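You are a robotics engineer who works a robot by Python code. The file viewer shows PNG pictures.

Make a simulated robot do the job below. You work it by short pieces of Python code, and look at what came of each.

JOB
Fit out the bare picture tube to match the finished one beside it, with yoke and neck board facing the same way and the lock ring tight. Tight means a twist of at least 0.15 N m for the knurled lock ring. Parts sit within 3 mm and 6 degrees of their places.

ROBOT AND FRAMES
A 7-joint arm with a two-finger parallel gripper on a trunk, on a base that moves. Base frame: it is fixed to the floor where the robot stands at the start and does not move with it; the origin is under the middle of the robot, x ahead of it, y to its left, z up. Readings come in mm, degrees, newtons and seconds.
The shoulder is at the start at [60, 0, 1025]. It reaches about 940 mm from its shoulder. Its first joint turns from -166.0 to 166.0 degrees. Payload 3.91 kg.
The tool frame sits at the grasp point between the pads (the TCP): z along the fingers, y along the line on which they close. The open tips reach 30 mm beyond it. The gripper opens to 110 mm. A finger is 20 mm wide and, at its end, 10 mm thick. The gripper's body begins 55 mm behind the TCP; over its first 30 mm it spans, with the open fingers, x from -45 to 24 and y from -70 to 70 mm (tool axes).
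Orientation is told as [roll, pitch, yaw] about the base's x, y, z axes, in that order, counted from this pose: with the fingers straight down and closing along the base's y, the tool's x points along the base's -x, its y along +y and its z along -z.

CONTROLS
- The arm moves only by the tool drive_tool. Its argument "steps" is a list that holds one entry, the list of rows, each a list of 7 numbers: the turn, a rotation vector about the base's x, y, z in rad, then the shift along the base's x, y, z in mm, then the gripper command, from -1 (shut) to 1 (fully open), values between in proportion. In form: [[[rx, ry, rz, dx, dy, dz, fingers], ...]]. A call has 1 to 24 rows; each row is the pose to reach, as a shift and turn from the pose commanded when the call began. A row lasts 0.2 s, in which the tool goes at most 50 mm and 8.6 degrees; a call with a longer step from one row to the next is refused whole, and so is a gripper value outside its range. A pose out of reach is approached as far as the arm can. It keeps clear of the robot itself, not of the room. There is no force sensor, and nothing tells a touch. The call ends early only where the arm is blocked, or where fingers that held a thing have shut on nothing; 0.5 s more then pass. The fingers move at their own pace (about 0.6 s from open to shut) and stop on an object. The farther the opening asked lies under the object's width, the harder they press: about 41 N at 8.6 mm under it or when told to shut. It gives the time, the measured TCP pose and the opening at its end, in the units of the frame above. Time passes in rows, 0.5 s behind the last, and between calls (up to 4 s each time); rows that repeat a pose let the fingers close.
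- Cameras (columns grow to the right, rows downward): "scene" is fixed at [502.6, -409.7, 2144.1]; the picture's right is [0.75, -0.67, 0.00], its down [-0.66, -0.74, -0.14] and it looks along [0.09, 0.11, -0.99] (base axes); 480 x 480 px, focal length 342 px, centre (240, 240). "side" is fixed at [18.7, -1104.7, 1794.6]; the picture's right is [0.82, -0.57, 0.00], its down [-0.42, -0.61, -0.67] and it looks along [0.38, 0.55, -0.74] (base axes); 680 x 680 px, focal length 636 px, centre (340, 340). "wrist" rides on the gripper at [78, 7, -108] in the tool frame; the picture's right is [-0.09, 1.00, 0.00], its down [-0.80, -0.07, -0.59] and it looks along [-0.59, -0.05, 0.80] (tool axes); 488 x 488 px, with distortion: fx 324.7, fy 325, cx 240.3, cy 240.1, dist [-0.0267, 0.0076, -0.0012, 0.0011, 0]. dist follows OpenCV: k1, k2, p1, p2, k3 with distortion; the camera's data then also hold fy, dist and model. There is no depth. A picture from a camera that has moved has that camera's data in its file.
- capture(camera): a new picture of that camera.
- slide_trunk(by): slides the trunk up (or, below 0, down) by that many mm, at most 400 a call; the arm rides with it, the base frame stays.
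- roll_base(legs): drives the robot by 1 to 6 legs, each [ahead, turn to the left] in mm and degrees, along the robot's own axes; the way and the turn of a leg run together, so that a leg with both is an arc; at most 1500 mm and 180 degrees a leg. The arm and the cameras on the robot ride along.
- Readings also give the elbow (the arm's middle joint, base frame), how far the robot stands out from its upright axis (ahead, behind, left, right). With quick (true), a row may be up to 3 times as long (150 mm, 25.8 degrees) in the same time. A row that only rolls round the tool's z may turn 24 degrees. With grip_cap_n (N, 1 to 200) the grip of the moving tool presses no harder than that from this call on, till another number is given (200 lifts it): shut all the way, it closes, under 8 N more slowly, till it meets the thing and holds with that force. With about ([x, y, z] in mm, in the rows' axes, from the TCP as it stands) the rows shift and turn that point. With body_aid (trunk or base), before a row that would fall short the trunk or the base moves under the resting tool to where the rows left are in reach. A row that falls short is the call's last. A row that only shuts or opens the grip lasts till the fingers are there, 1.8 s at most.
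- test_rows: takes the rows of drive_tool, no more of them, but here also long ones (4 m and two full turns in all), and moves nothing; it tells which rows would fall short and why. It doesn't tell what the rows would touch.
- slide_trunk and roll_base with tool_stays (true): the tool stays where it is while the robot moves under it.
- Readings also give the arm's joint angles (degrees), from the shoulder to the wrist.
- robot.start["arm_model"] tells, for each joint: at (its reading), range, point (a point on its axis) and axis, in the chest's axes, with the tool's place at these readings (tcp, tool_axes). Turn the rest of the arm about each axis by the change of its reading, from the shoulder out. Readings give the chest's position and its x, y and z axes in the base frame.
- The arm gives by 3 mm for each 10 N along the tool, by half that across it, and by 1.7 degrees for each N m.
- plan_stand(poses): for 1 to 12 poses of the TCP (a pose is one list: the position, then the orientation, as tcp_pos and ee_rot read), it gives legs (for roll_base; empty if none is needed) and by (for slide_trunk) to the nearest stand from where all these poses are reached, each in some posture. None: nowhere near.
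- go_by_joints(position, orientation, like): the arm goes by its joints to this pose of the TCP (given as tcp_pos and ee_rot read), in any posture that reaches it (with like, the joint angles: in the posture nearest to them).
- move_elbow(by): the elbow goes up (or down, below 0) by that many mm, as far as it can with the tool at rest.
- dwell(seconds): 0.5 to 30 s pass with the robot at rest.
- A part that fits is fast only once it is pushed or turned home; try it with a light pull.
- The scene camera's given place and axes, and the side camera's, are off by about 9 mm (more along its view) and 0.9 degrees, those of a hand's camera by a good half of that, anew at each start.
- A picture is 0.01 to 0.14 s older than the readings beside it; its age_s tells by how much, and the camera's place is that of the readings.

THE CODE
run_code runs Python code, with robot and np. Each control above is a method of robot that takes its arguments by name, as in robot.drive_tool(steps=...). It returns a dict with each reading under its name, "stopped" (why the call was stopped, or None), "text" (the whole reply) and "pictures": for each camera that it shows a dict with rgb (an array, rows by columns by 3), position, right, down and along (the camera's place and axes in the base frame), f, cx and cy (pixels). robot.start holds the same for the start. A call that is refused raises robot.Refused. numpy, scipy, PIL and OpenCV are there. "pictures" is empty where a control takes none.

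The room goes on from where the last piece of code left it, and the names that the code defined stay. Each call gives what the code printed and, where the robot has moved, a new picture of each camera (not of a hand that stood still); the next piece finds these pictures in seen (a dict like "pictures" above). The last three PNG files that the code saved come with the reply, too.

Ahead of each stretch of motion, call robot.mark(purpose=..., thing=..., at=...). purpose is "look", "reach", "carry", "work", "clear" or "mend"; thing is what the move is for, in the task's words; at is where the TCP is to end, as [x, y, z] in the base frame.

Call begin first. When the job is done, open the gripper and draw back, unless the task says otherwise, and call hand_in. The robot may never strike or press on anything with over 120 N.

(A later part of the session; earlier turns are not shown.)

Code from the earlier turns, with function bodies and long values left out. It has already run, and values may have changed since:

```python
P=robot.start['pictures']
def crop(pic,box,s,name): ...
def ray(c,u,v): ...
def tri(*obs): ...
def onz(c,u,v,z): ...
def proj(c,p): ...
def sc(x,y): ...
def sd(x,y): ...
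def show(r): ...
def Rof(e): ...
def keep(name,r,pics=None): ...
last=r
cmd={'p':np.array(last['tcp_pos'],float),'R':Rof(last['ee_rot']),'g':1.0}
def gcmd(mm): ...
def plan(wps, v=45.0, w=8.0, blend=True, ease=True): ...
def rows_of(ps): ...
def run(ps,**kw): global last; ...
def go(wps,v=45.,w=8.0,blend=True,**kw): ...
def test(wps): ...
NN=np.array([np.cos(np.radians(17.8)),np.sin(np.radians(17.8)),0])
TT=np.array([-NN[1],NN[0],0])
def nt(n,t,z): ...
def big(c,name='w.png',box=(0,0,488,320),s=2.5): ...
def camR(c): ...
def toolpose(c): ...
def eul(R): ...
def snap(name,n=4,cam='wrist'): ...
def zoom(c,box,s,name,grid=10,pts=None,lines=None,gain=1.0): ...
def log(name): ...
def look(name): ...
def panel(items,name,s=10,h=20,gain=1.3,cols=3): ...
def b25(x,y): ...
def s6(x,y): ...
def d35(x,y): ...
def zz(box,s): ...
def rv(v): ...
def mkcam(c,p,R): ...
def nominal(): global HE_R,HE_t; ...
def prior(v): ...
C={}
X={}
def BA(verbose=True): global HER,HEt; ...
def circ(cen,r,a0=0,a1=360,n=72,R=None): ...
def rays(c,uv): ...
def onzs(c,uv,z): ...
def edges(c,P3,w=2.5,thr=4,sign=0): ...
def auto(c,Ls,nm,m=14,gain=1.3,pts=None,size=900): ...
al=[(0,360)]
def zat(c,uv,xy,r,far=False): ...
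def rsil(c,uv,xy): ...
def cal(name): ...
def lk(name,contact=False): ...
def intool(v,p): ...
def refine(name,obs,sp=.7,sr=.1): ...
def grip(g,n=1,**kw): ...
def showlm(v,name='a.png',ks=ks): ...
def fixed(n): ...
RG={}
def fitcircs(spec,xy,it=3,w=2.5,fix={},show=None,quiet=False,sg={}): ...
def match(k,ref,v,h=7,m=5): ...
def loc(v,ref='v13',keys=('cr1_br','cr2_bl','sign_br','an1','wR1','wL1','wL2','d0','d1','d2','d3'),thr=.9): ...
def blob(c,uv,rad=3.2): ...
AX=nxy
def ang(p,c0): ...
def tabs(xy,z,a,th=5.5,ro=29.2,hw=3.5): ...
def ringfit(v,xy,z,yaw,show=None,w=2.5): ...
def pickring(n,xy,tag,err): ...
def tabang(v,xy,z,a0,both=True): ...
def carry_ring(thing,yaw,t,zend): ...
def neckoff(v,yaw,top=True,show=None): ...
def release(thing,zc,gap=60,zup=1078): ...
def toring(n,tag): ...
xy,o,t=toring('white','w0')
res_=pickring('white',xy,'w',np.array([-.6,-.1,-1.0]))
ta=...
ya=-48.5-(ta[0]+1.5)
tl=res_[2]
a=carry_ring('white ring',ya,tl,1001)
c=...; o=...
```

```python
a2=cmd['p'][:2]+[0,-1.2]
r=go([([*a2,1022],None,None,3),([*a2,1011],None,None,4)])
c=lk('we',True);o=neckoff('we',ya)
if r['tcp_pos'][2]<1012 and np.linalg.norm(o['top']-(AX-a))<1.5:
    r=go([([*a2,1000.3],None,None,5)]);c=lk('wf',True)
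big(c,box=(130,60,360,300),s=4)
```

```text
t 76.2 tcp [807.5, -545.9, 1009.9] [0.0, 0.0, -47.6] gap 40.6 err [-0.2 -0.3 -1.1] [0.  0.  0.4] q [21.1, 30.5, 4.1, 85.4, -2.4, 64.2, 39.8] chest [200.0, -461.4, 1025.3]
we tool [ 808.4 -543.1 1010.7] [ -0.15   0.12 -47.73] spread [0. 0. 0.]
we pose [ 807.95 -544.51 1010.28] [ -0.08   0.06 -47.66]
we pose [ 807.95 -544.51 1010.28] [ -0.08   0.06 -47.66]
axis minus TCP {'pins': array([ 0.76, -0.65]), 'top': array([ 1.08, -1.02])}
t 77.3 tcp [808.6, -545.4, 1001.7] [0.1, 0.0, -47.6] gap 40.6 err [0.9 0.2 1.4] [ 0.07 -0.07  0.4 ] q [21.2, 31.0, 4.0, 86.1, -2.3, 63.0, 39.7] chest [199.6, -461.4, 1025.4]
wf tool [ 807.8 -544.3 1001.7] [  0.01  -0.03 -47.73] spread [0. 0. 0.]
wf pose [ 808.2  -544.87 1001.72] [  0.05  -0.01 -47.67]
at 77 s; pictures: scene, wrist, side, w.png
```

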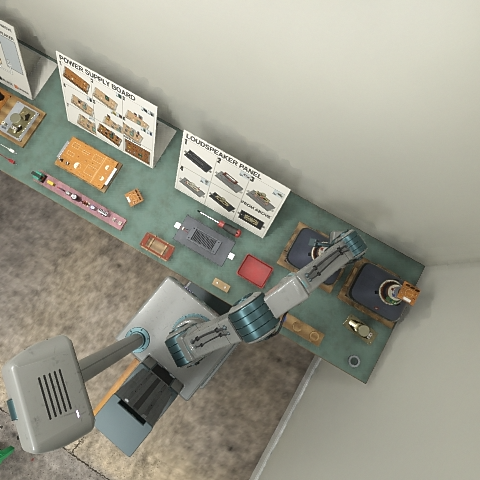

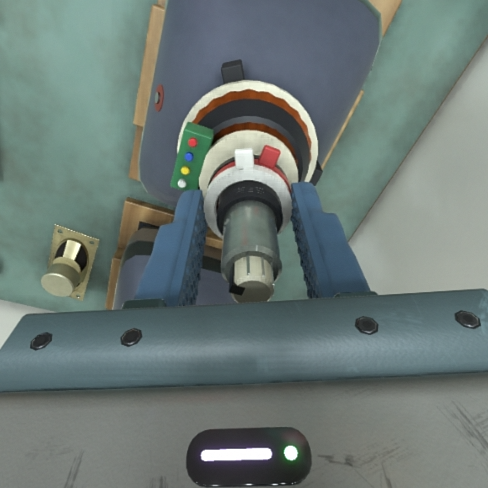

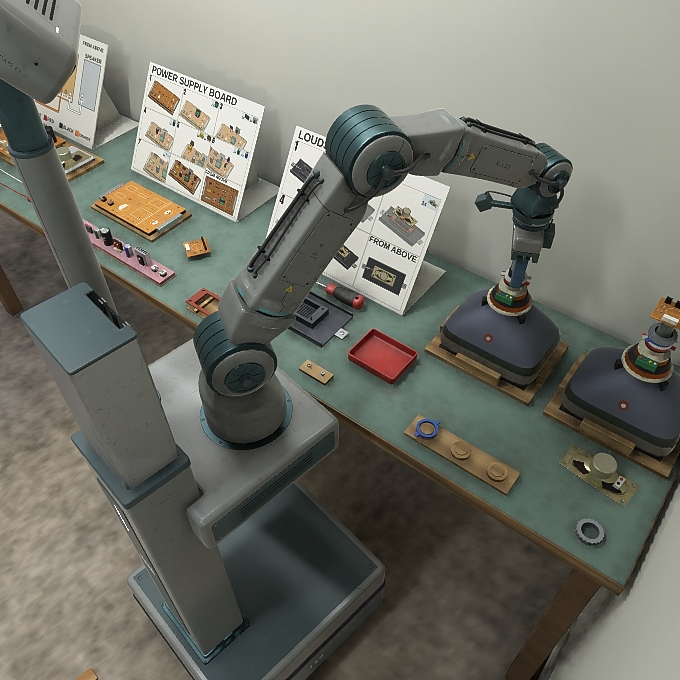

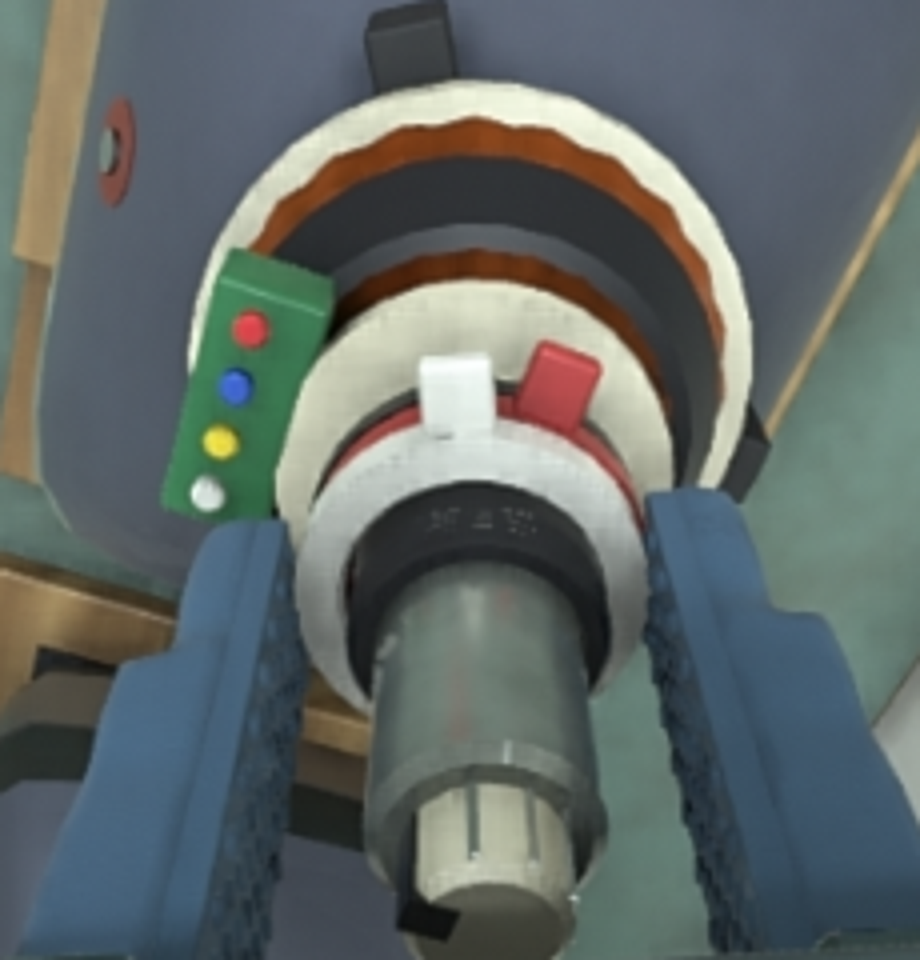

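```python
test([([808,-545,1078],[0,0,ya]),([710,-575,1072],[0,0,-29]),([555,-622,900],[0,0,-1.5]),([545.3,-625.4,805],[0,0,-1.5])])
release('white ring',1002.3)
c=lk('wg');big(c,'a.png',box=(170,50,330,220),s=5)
xy,o,t=toring('blue','b0');print(tabang('b0',xy,779.3,-2))
```

```text
every row is in reach
t 79.1 tcp [808.8, -544.3, 1077.2] [0.1, 0.0, -48.2] gap 59.6 err [ 1.1  1.3 -0.8] [ 0.07 -0.07 -0.2 ] q [20.8, 27.7, 3.7, 78.6, -1.7, 73.6, 39.8] chest [199.9, -461.4, 1025.3]
wg tool [ 807.7 -543.2 1077.7] [  0.07  -0.   -48.25] spread [0. 0. 0.]
wg pose [ 808.14 -544.14 1077.56] [  0.07  -0.   -48.18]
t 82.0 tcp [543.0, -626.5, 821.1] [0.1, 0.0, -1.7] gap 59.6 err [-2.4 -1.2 -2.9] [ 0.1 -0.  -0.2] q [42.2, 25.5, 2.2, 137.8, -2.9, 16.8, -27.2] chest [199.8, -461.4, 1025.4]
b0 tool [ 544.3 -625.5  822.3] [ 0.18  0.05 -1.64] spread [0. 0. 0.]
b0 pose [ 543.99 -625.88  822.17] [ 0.11  0.02 -1.63]
axis [ 545.32 -624.86] {'out': (780.5, 20.97), 'in': (780.5, 15.57), 'res': 0.11} n 56
in tool [-1.32  0.97 41.67]
(-1.8, array([ 0.3, -0.4]))
at 82 s; pictures: scene, wrist, side, a.png, b.png
```

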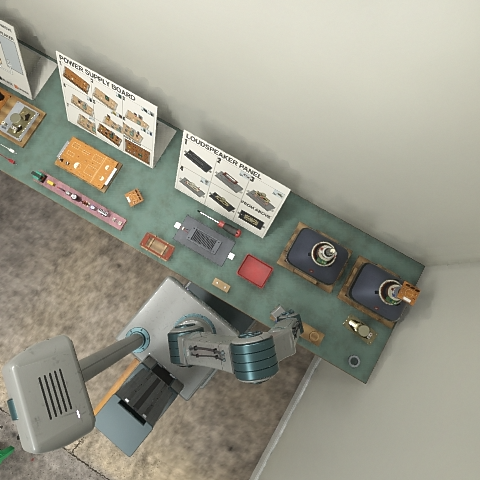

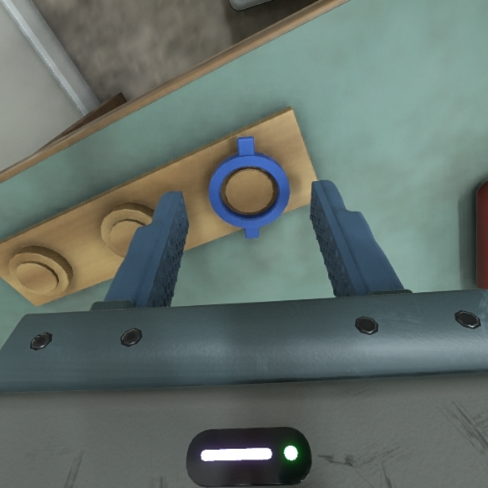

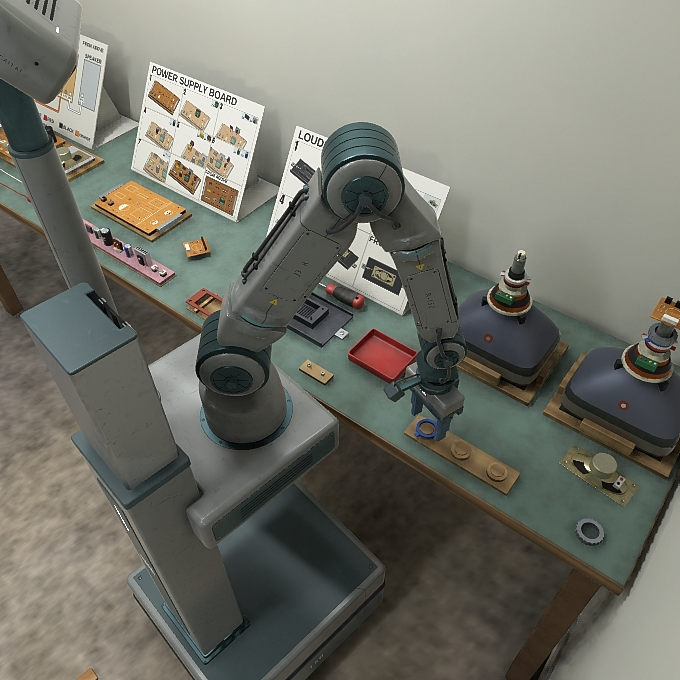

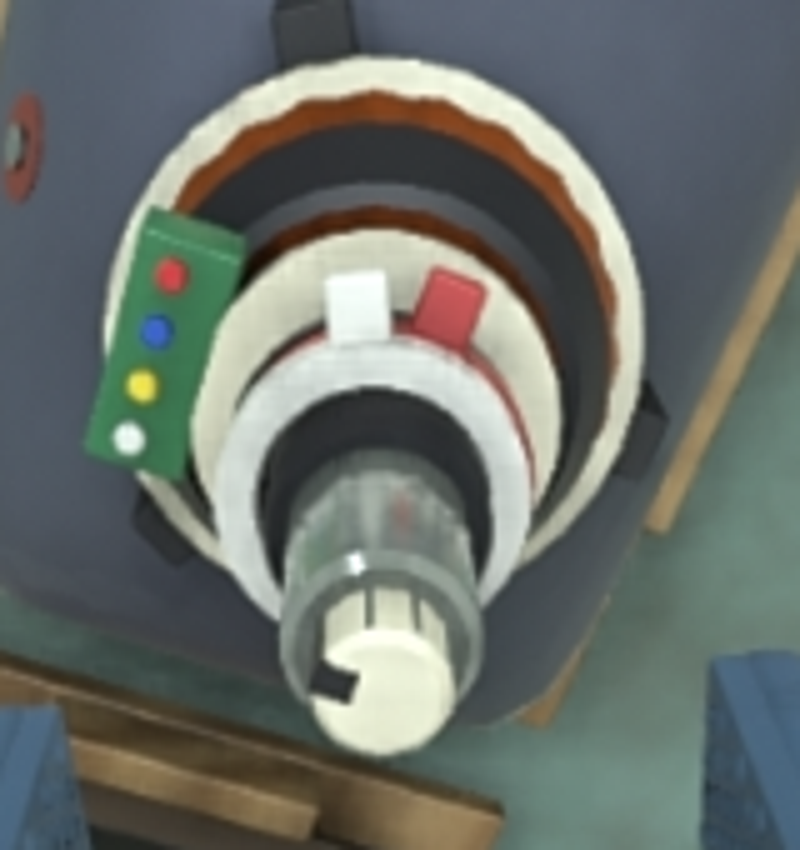

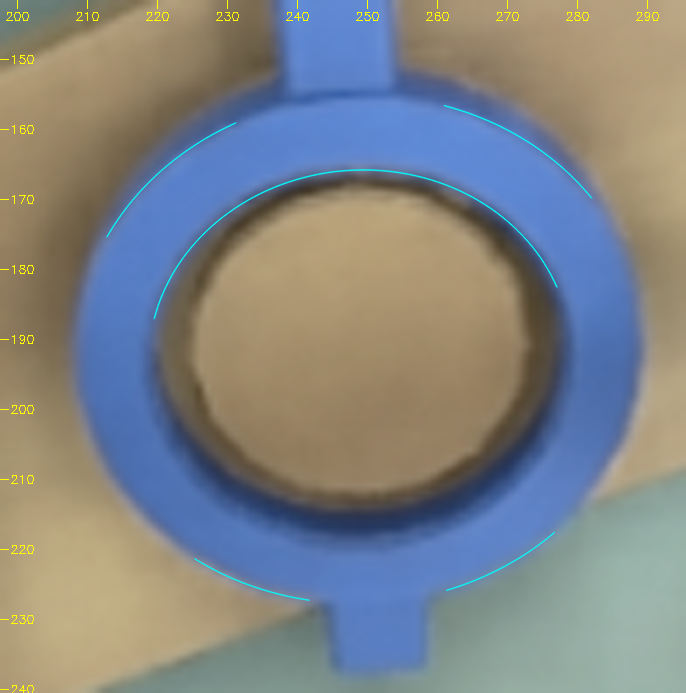

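```python
res_=pickring('blue',xy,'b',np.array([-.7,-.1,-1.5]))
if res_: ta=tabang('bb',res_[0],779.3,-2);print(ta)
```

```text
t 82.9 tcp [546.0, -625.9, 805.6] [0.1, 0.0, -1.7] gap 55.6 err [-0.  -1.1 -1.5] [ 0.1 -0.  -0.2] q [41.5, 28.5, 1.8, 137.5, -3.0, 14.1, -26.7] chest [200.0, -461.5, 1025.3]
ba tool [ 546.8 -625.4  805.5] [ 0.16  0.01 -1.72] spread [0. 0. 0.]
ba pose [ 546.31 -625.47  805.85] [ 0.1   0.   -1.67]
axis [ 545.43 -625.6 ] {'out': (780.5, 20.97), 'in': (780.5, 15.67), 'res': 0.13} n 55
in tool [ 0.87 -0.2  25.35]
t 83.5 tcp [546.0, -625.9, 805.5] [0.1, 0.0, -1.7] gap 40.8 err [-0.  -1.1 -1.6] [ 0.1 -0.  -0.2] q [41.5, 28.5, 1.8, 137.5, -3.0, 14.1, -26.7] chest [199.9, -461.5, 1025.3]
bb tool [ 546.8 -625.4  805.4] [ 0.16 -0.01 -1.73] spread [0. 0. 0.]
bb pose [ 546.32 -625.48  805.78] [ 0.1  -0.   -1.67]
axis [ 545.4  -625.43] {'out': (780.5, 20.97), 'in': (780.5, 15.68), 'res': 0.12} n 55
in tool [ 0.92 -0.02 25.28]
(-1.7, array([ 0.2, -0.1]))
at 84 s; pictures: scene, wrist, side, a.png
```

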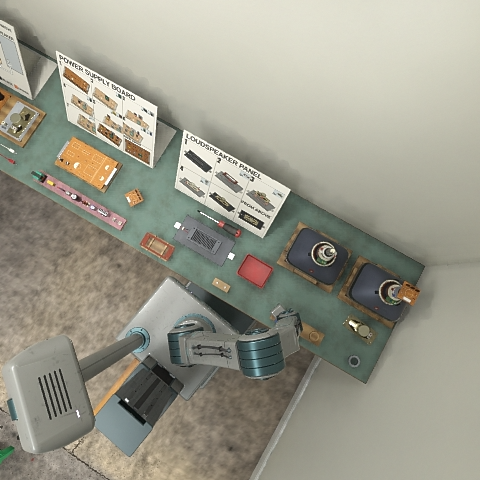

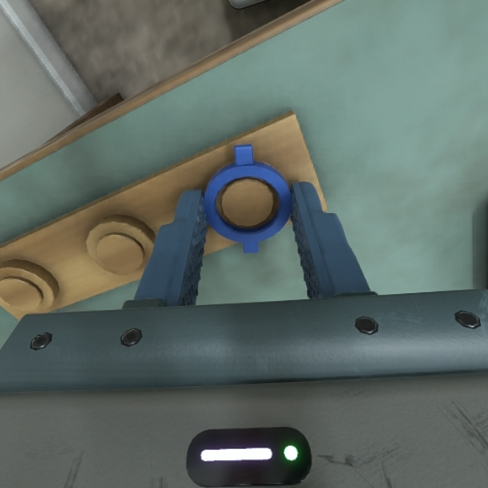

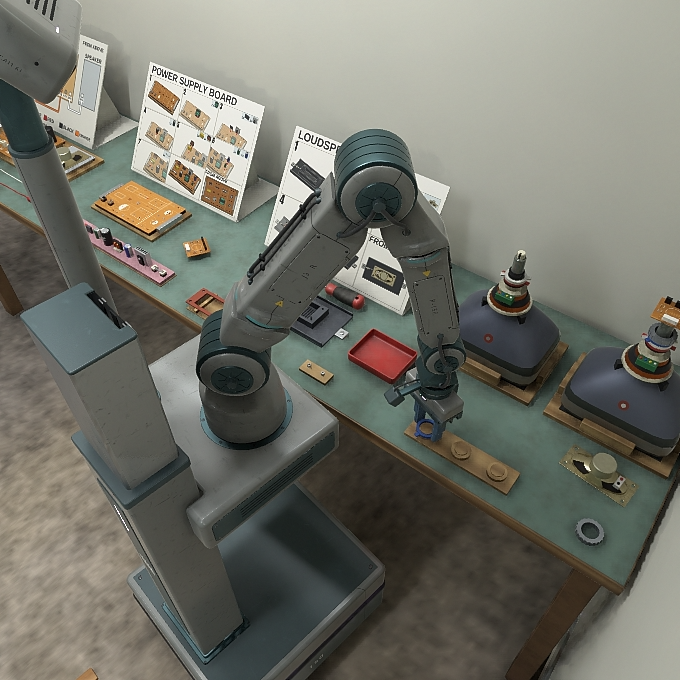

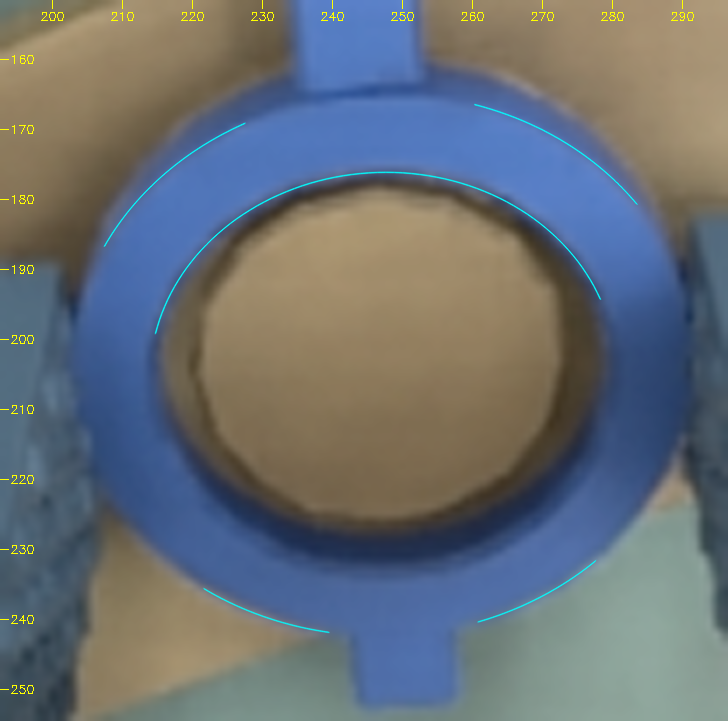

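```python
ya=-21.;tl=res_[2]
a=carry_ring('blue ring',ya,tl,1008)
c=lk('bc');o=neckoff('bc',ya)
if np.linalg.norm(o['top']-(AX-a))<3:
    d=(o['top']-(AX-a))*.5
    r=go([([*(a+d),1026],None,None,14)])
    c=lk('bd');o=neckoff('bd',ya,show='b.png');print('needed',AX-a)
big(c,box=(130,60,360,300),s=4)
```

```text
t 86.9 tcp [808.4, -543.6, 1070.0] [0.0, 0.0, -21.0] gap 40.8 err [-0.5  1.6  0. ] [0. 0. 0.] q [22.1, 28.1, 5.8, 79.4, -2.9, 72.6, 13.5] chest [200.0, -461.6, 1025.1]
bc tool [ 808.8 -544.4 1069.6] [ -0.08  -0.04 -21.13] spread [0. 0. 0.]
bc pose [ 808.67 -544.22 1069.83] [ -0.03  -0.02 -21.05]
bc pose [ 808.67 -544.22 1069.83] [ -0.03  -0.02 -21.05]
axis minus TCP {'pins': array([-0.09, -0.13]), 'top': array([-0.15,  0.02])}
t 88.2 tcp [808.5, -546.2, 1024.8] [-0.1, 0.0, -20.8] gap 40.8 err [-0.7 -0.9 -1.2] [-0.09  0.04  0.2 ] q [22.0, 29.9, 5.5, 83.7, -3.1, 66.4, 13.6] chest [200.0, -461.4, 1025.1]
bd tool [ 809.3 -544.9 1024.4] [ -0.14   0.09 -20.94] spread [0. 0. 0.]
bd pose [ 808.96 -545.49 1024.88] [ -0.1    0.03 -20.9 ]
bd pose [ 808.96 -545.49 1024.88] [ -0.1    0.03 -20.9 ]
axis minus TCP {'pins': array([-1.18, -0.09]), 'top': array([-1.67, -0.01])}
needed [-0.8639807   0.31096073]
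at 88 s; pictures: scene, wrist, side, b.png, w.png
```

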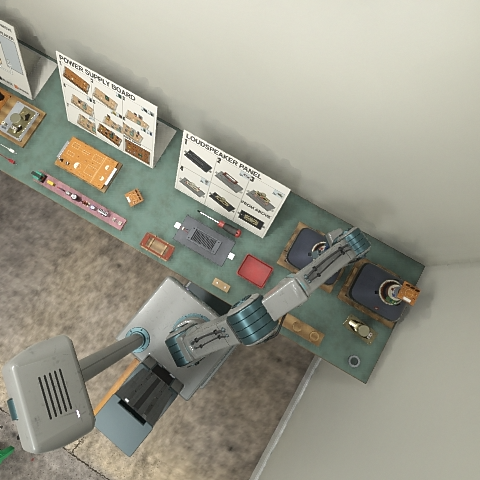

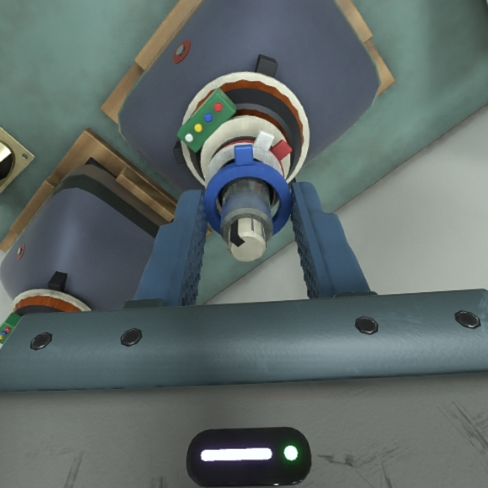

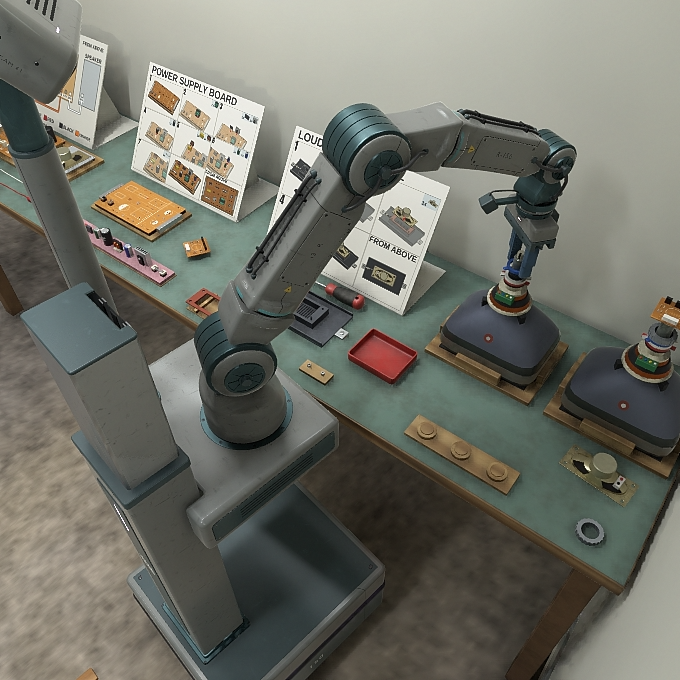

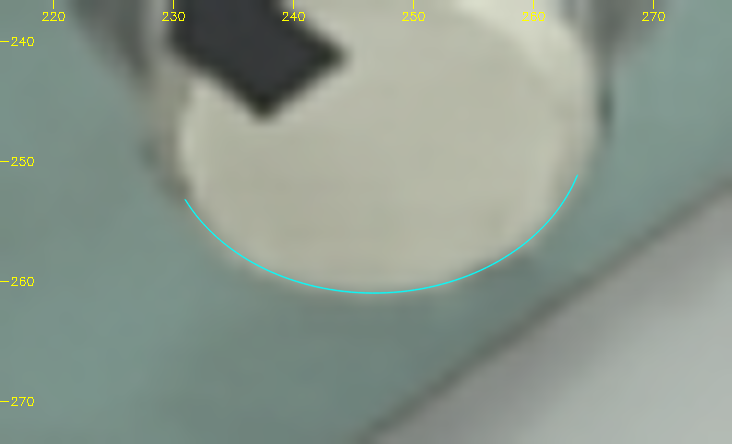

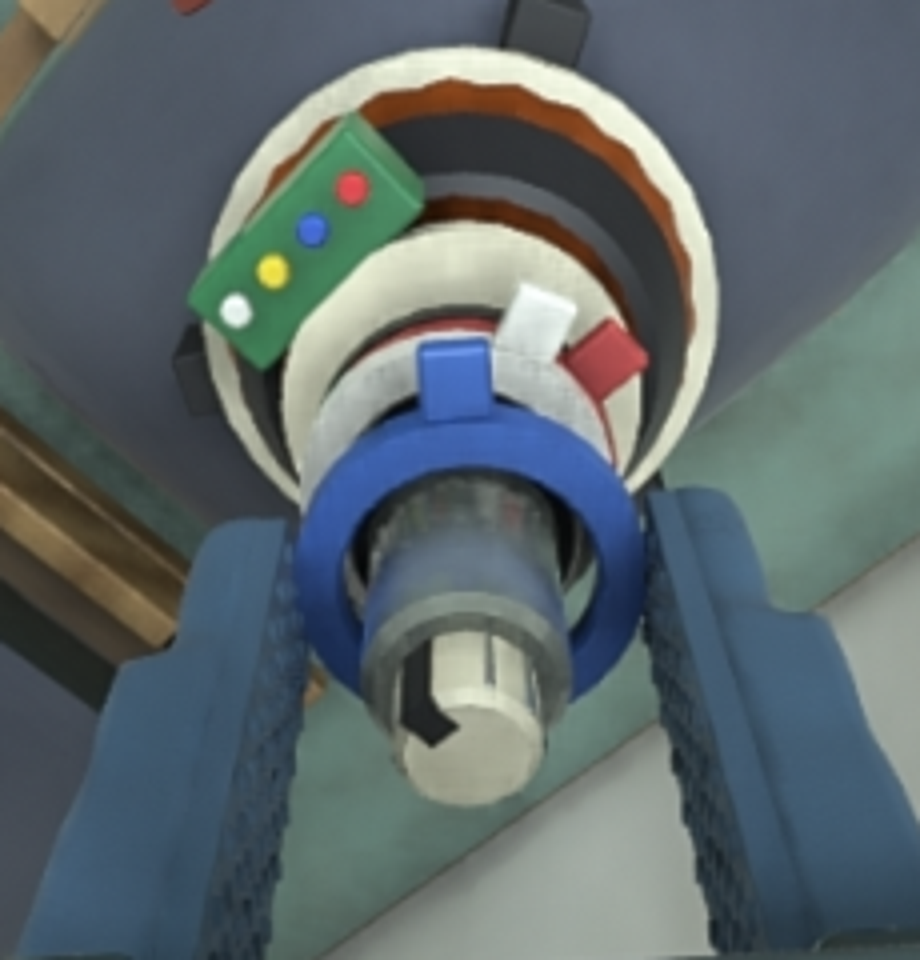

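```python
a2=cmd['p'][:2]+[-.25,-.1]
r=go([([*a2,1006.6],None,None,4)])
c=lk('bf',True);o=neckoff('bf',ya)
big(c,box=(130,60,360,300),s=4)
```

```text
t 89.7 tcp [808.7, -545.1, 1006.8] [-0.1, -0.1, -20.8] gap 40.8 err [-0.3  0.3  0.2] [-0.13 -0.06  0.2 ] q [21.9, 30.9, 5.3, 85.2, -3.2, 63.9, 13.7] chest [199.7, -461.4, 1025.3]
bf tool [ 809.4 -543.  1007.9] [ -0.03  -0.06 -20.98] spread [0. 0. 0.]
bf pose [ 809.04 -544.06 1007.35] [ -0.07  -0.08 -20.89]
bf pose [ 809.04 -544.06 1007.35] [ -0.07  -0.08 -20.89]
axis minus TCP {'pins': array([-1.15, -0.31]), 'top': array([-1.63, -0.89])}
at 90 s; pictures: scene, wrist, side, w.png
```

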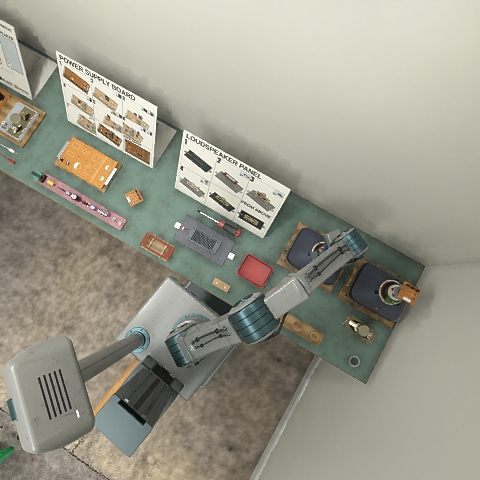

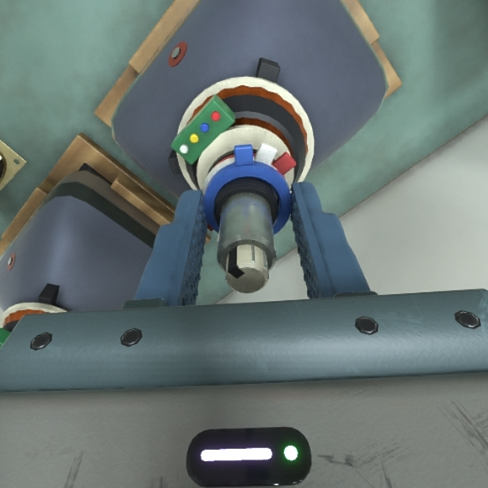

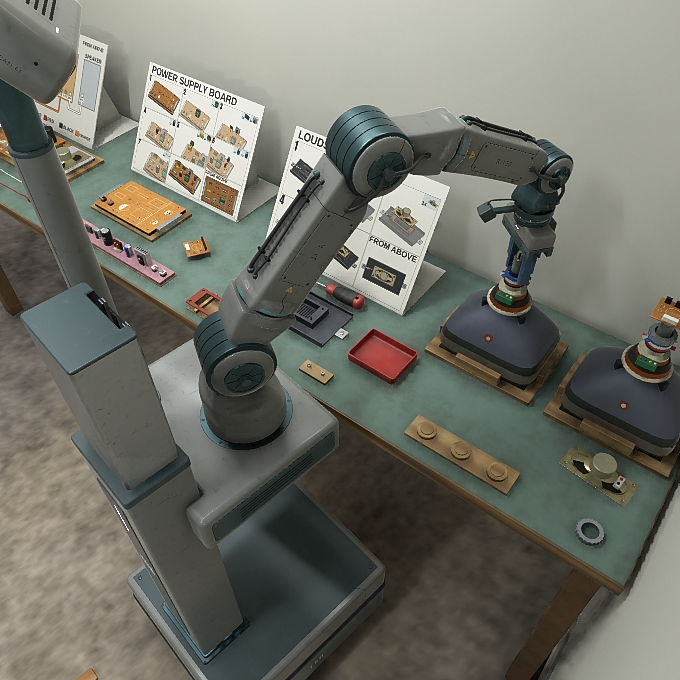

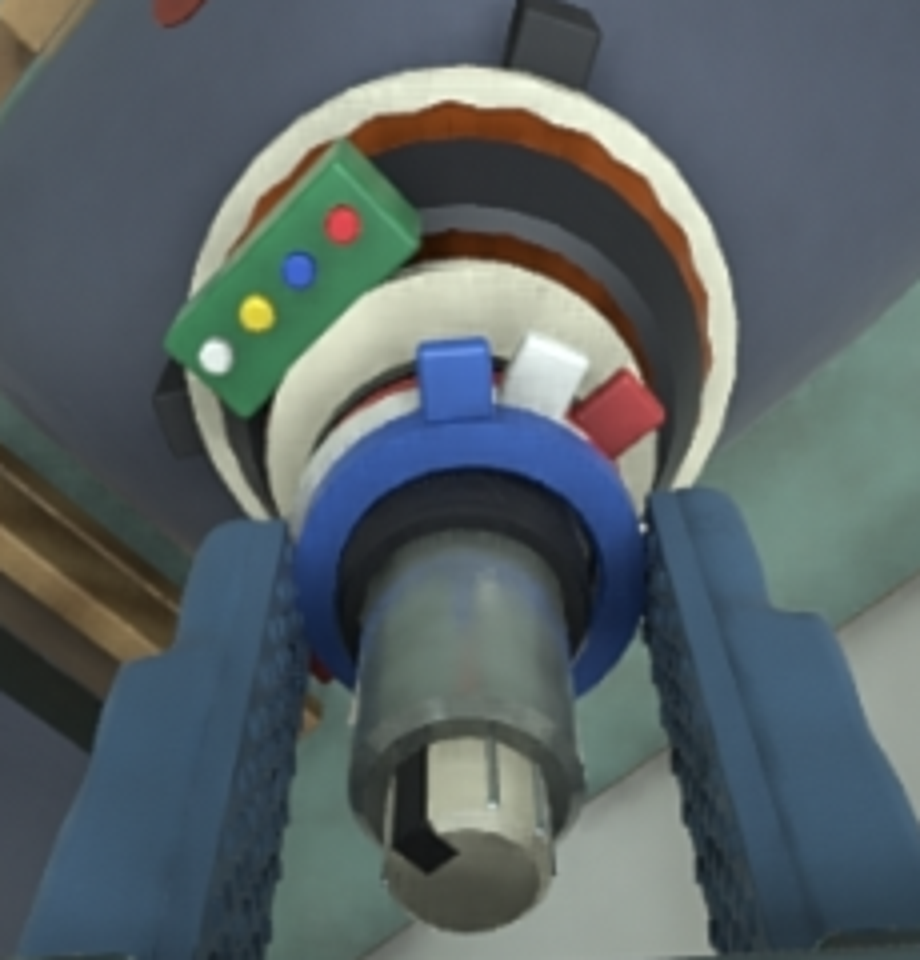

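```python
f=lambda p:(np.round(p),round(p@NN),round(p@TT))
print('lock',f(X['lock']))
print('corner',f(tri((C['S'],365.7,383.3),(C['v0'],157.5,263))[0]))
for uv in((319,357),(253,478)): print('wall base',f(onz(C['S'],*uv,0)),f(onz(C['S'],uv[0]+5,uv[1]+2,90)))
print('wall corner v1',[f(onz(C['v1'],175,167,z)) for z in (760,)],f(onz(C['S'],424.5,266.5,760)),f(onz(C['v10'],20,220,760)))
for v,uv in (('v1',(165,290)),('S',(478,259)),('v10',(2,232))):
    o_,d_=ray(C[v],*uv);s=(812-o_@NN)/(d_@NN);print(v,f(o_+s*d_))
print(f(onz(C['w0'],0,278,772)))
test([([808,-545,1078],[0,0,ya]),([715,-680,1072],[0,0,-45]),([645,-900,900],[0,0,-72]),([642,-942,795],[0,0,-72])])
zoom(P['scene'],(0,380,110,480),9,'a.png')
```

```text
lock (array([ 642., -941.,  770.]), 324, -1093)
corner (array([  619., -1037.,   755.]), 272, -1177)
wall base (array([  578., -1080.,     0.]), 220, -1205) (array([  589., -1080.,    90.]), 231, -1208)
wall base (array([ -176., -1314.,     0.]), -569, -1198) (array([ -134., -1303.,    90.]), -525, -1200)
wall corner v1 [(array([1113., -878.,  760.]), 791, -1176)] (array([1116., -875.,  760.]), 795, -1174) (array([1116., -869.,  760.]), 797, -1168)
v1 (array([1136., -882.,  966.]), 812, -1187)
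S (array([1135., -878., 1049.]), 812, -1183)
v10 (array([1141., -897.,  771.]), 812, -1203)
(array([ 642., -942.,  772.]), 324, -1093)
every row is in reach
at 90 s; pictures: scene, wrist, side, a.png
```

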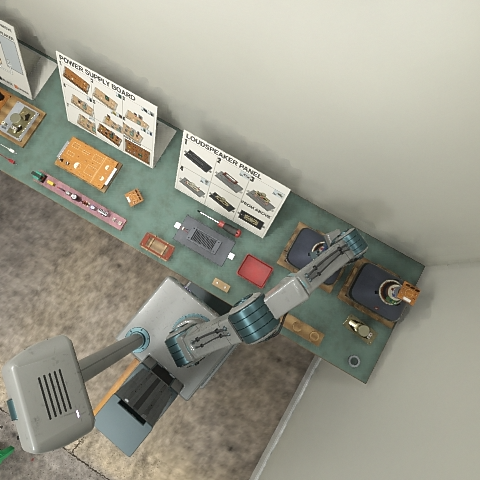

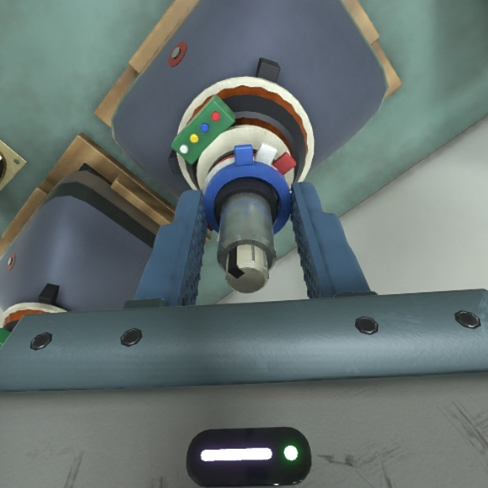

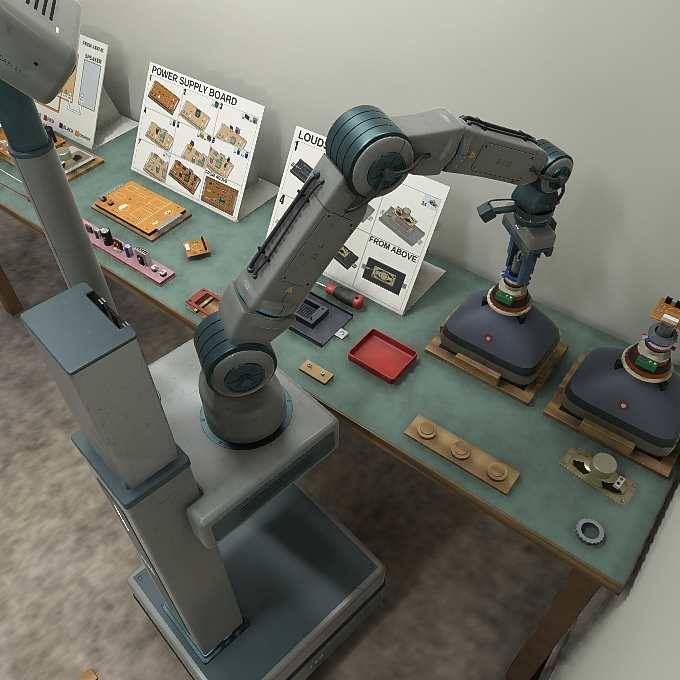

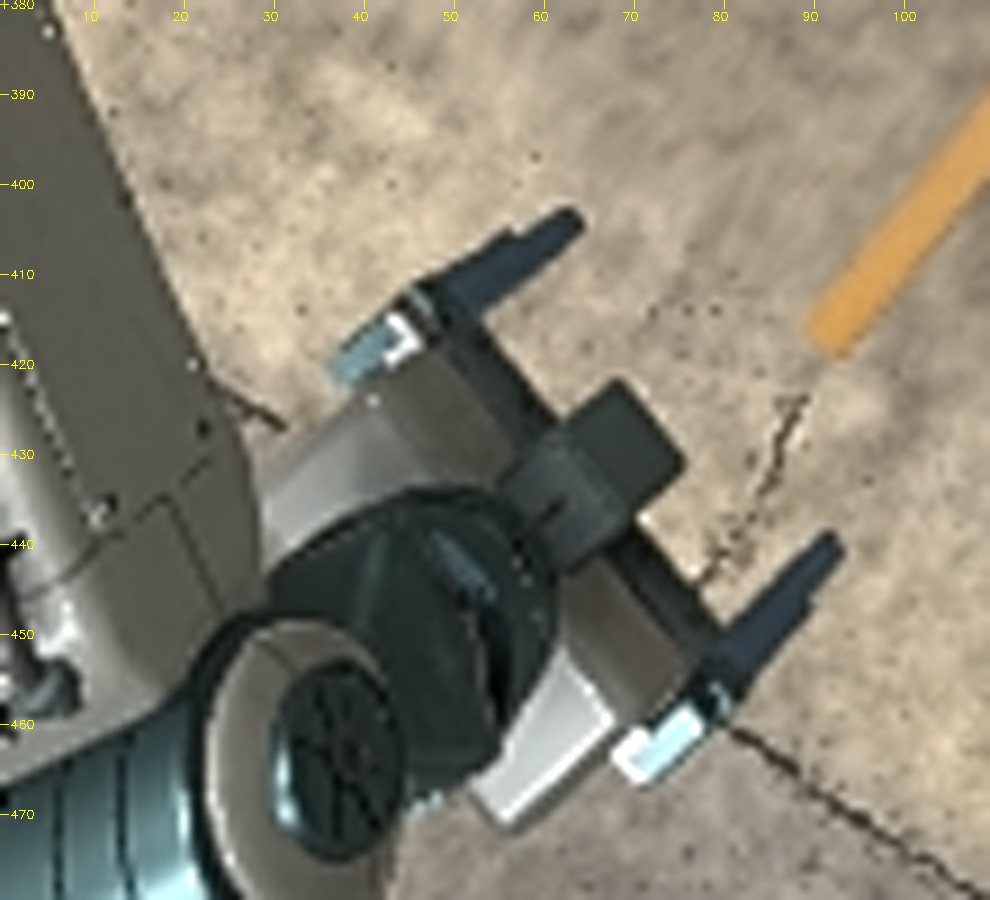

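```python
release('blue ring',1008,gap=62)
c=lk('bg');big(c,'a.png',box=(170,50,330,220),s=5)
g=X['lock'][:2]
robot.mark(purpose='reach',thing='lock ring',at=[*g.round(1),792])
r=go([([735,-625,1072],[0,0,-24],None,40),([648,-880,915],[0,0,-32],gcmd(64),44)])
c=lk('l0');big(c)
```

```text
t 91.6 tcp [809.4, -546.3, 1078.2] [-0.1, -0.1, -20.8] gap 61.8 err [ 0.4 -0.9  0.2] [-0.13 -0.06  0.2 ] q [23.0, 27.9, 7.2, 78.3, -3.6, 73.9, 13.9] chest [200.0, -461.6, 1025.2]
bg tool [ 808.3 -544.5 1077.8] [ -0.1   -0.07 -21.  ] spread [0. 0. 0.]
bg pose [ 808.89 -545.39 1078.01] [ -0.08  -0.07 -20.92]
t 94.3 tcp [646.9, -880.7, 912.7] [0.2, -0.1, -31.9] gap 64.7 err [-1.1 -0.7 -2.3] [ 0.12 -0.19  0.1 ] q [54.7, 39.9, -2.7, 86.0, 2.4, 54.1, -17.7] chest [199.9, -461.6, 1025.2]
l0 tool [ 648.2 -879.4  912.7] [  0.24  -0.03 -31.91] spread [0. 0. 0.]
l0 pose [ 647.64 -880.02  913.17] [  0.18  -0.05 -31.92]
at 94 s; pictures: scene, wrist, side, a.png, w.png
```

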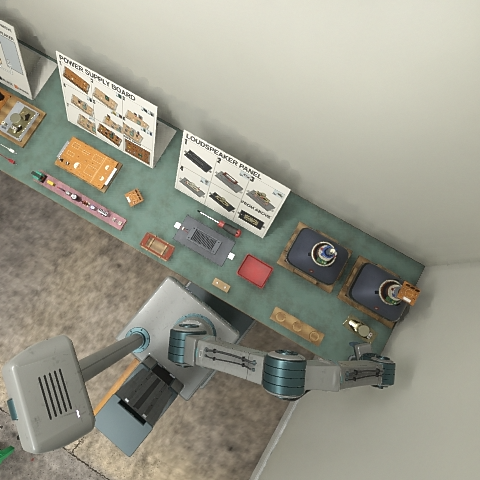

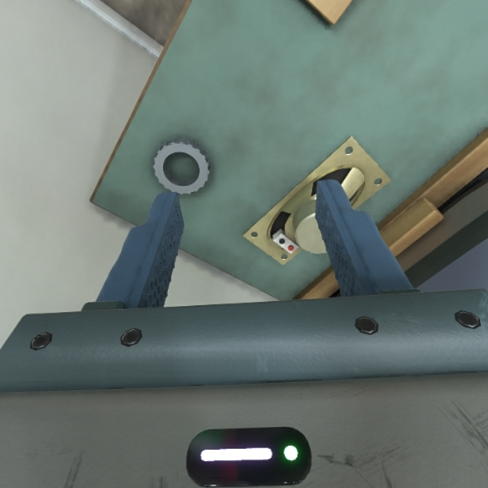

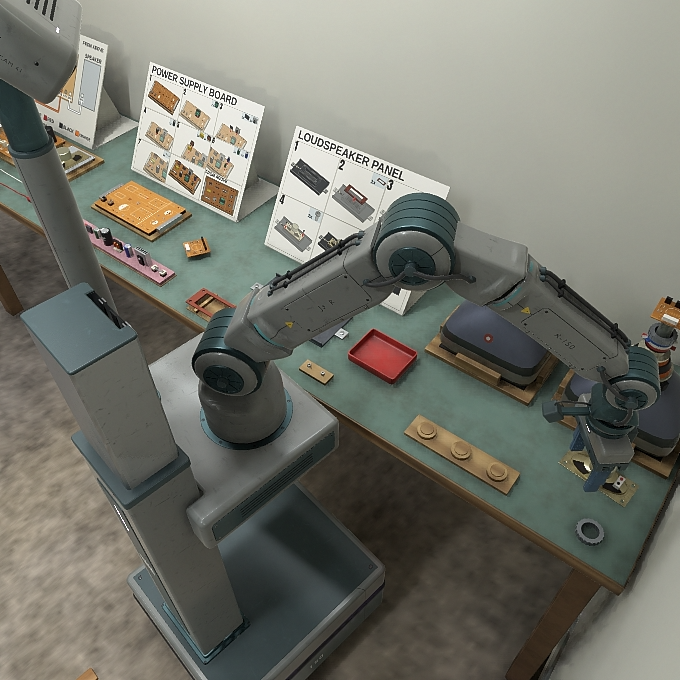

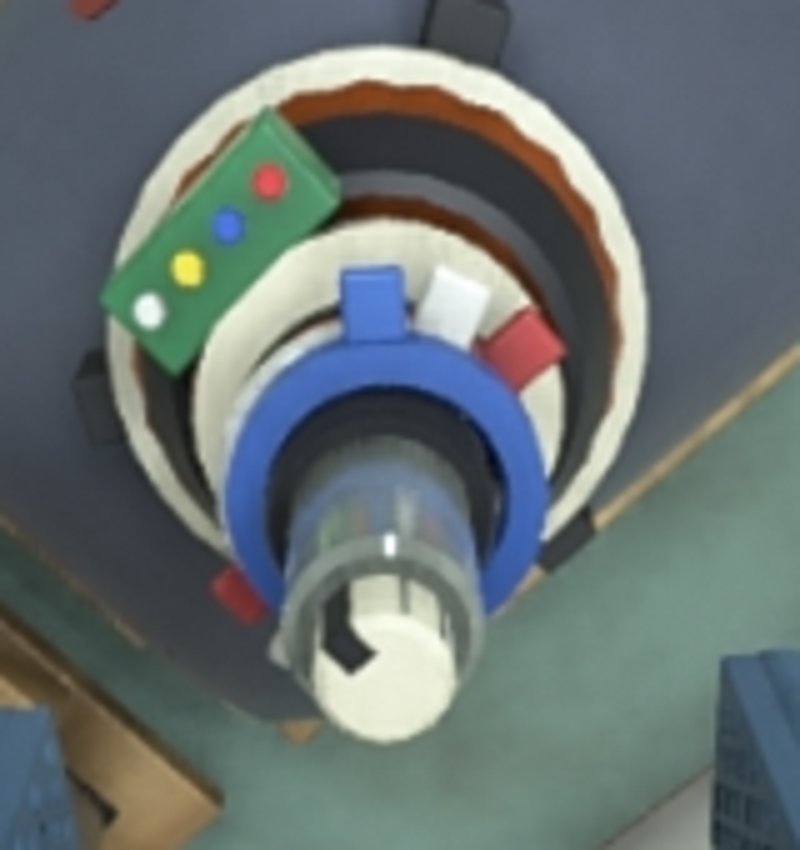

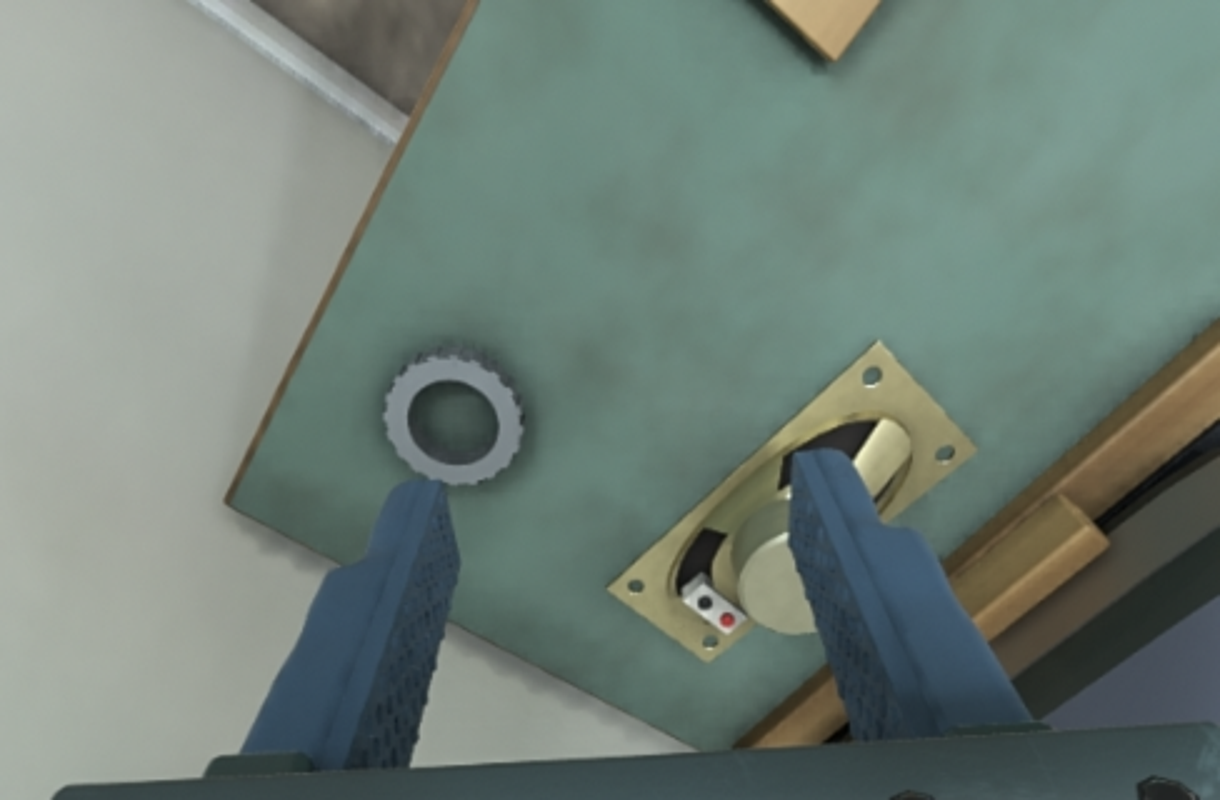

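```python
c=C['l0'];print(f(onz(c,*b25(228,505),760)))
g=onz(c,*b25(453,422),772)[:2]
xy,o=fitcircs({'in':(772,15.2,{'l0':al})},g,w=2,fix={'in':'z'},sg={'in':1})
r=go([([*xy,816],[0,0,-32],gcmd(64),30)])
c=lk('l1')
xy,o=fitcircs({'in':(772,15.2,{'l0':al,'l1':al}),'bot':(760,15.2,{'l1':[(-80,20)]})},xy,w=3,sg={'in':1},fix={'bot':'r'},show={'l1':'a.png'})
zoom(c,(185,135,305,240),8,'b.png',gain=1.4)
print(last['stands out'])
```

```text
(array([  619., -1034.,   760.]), 273, -1174)
axis [ 642.23 -940.77] {'in': (772.0, 14.97), 'res': 0.04} n 74
t 95.9 tcp [641.4, -941.4, 813.1] [0.2, -0.1, -31.9] gap 64.7 err [-0.8 -0.6 -2.9] [ 0.12 -0.19  0.1 ] q [59.9, 54.2, -1.2, 76.2, 1.5, 49.7, -21.1] chest [199.5, -461.2, 1023.9]
l1 tool [ 643.1 -939.   812.8] [  0.18  -0.09 -31.95] spread [0. 0. 0.]
l1 pose [ 642.25 -940.33  813.56] [  0.15  -0.08 -31.94]
axis [ 642.08 -940.52] {'in': (772.19, 14.97), 'bot': (760.56, 15.2), 'res': 0.14} n 160
[420.0, 251.0, 258.0, 600.0]
at 96 s; pictures: scene, wrist, side, a.png, b.png
```

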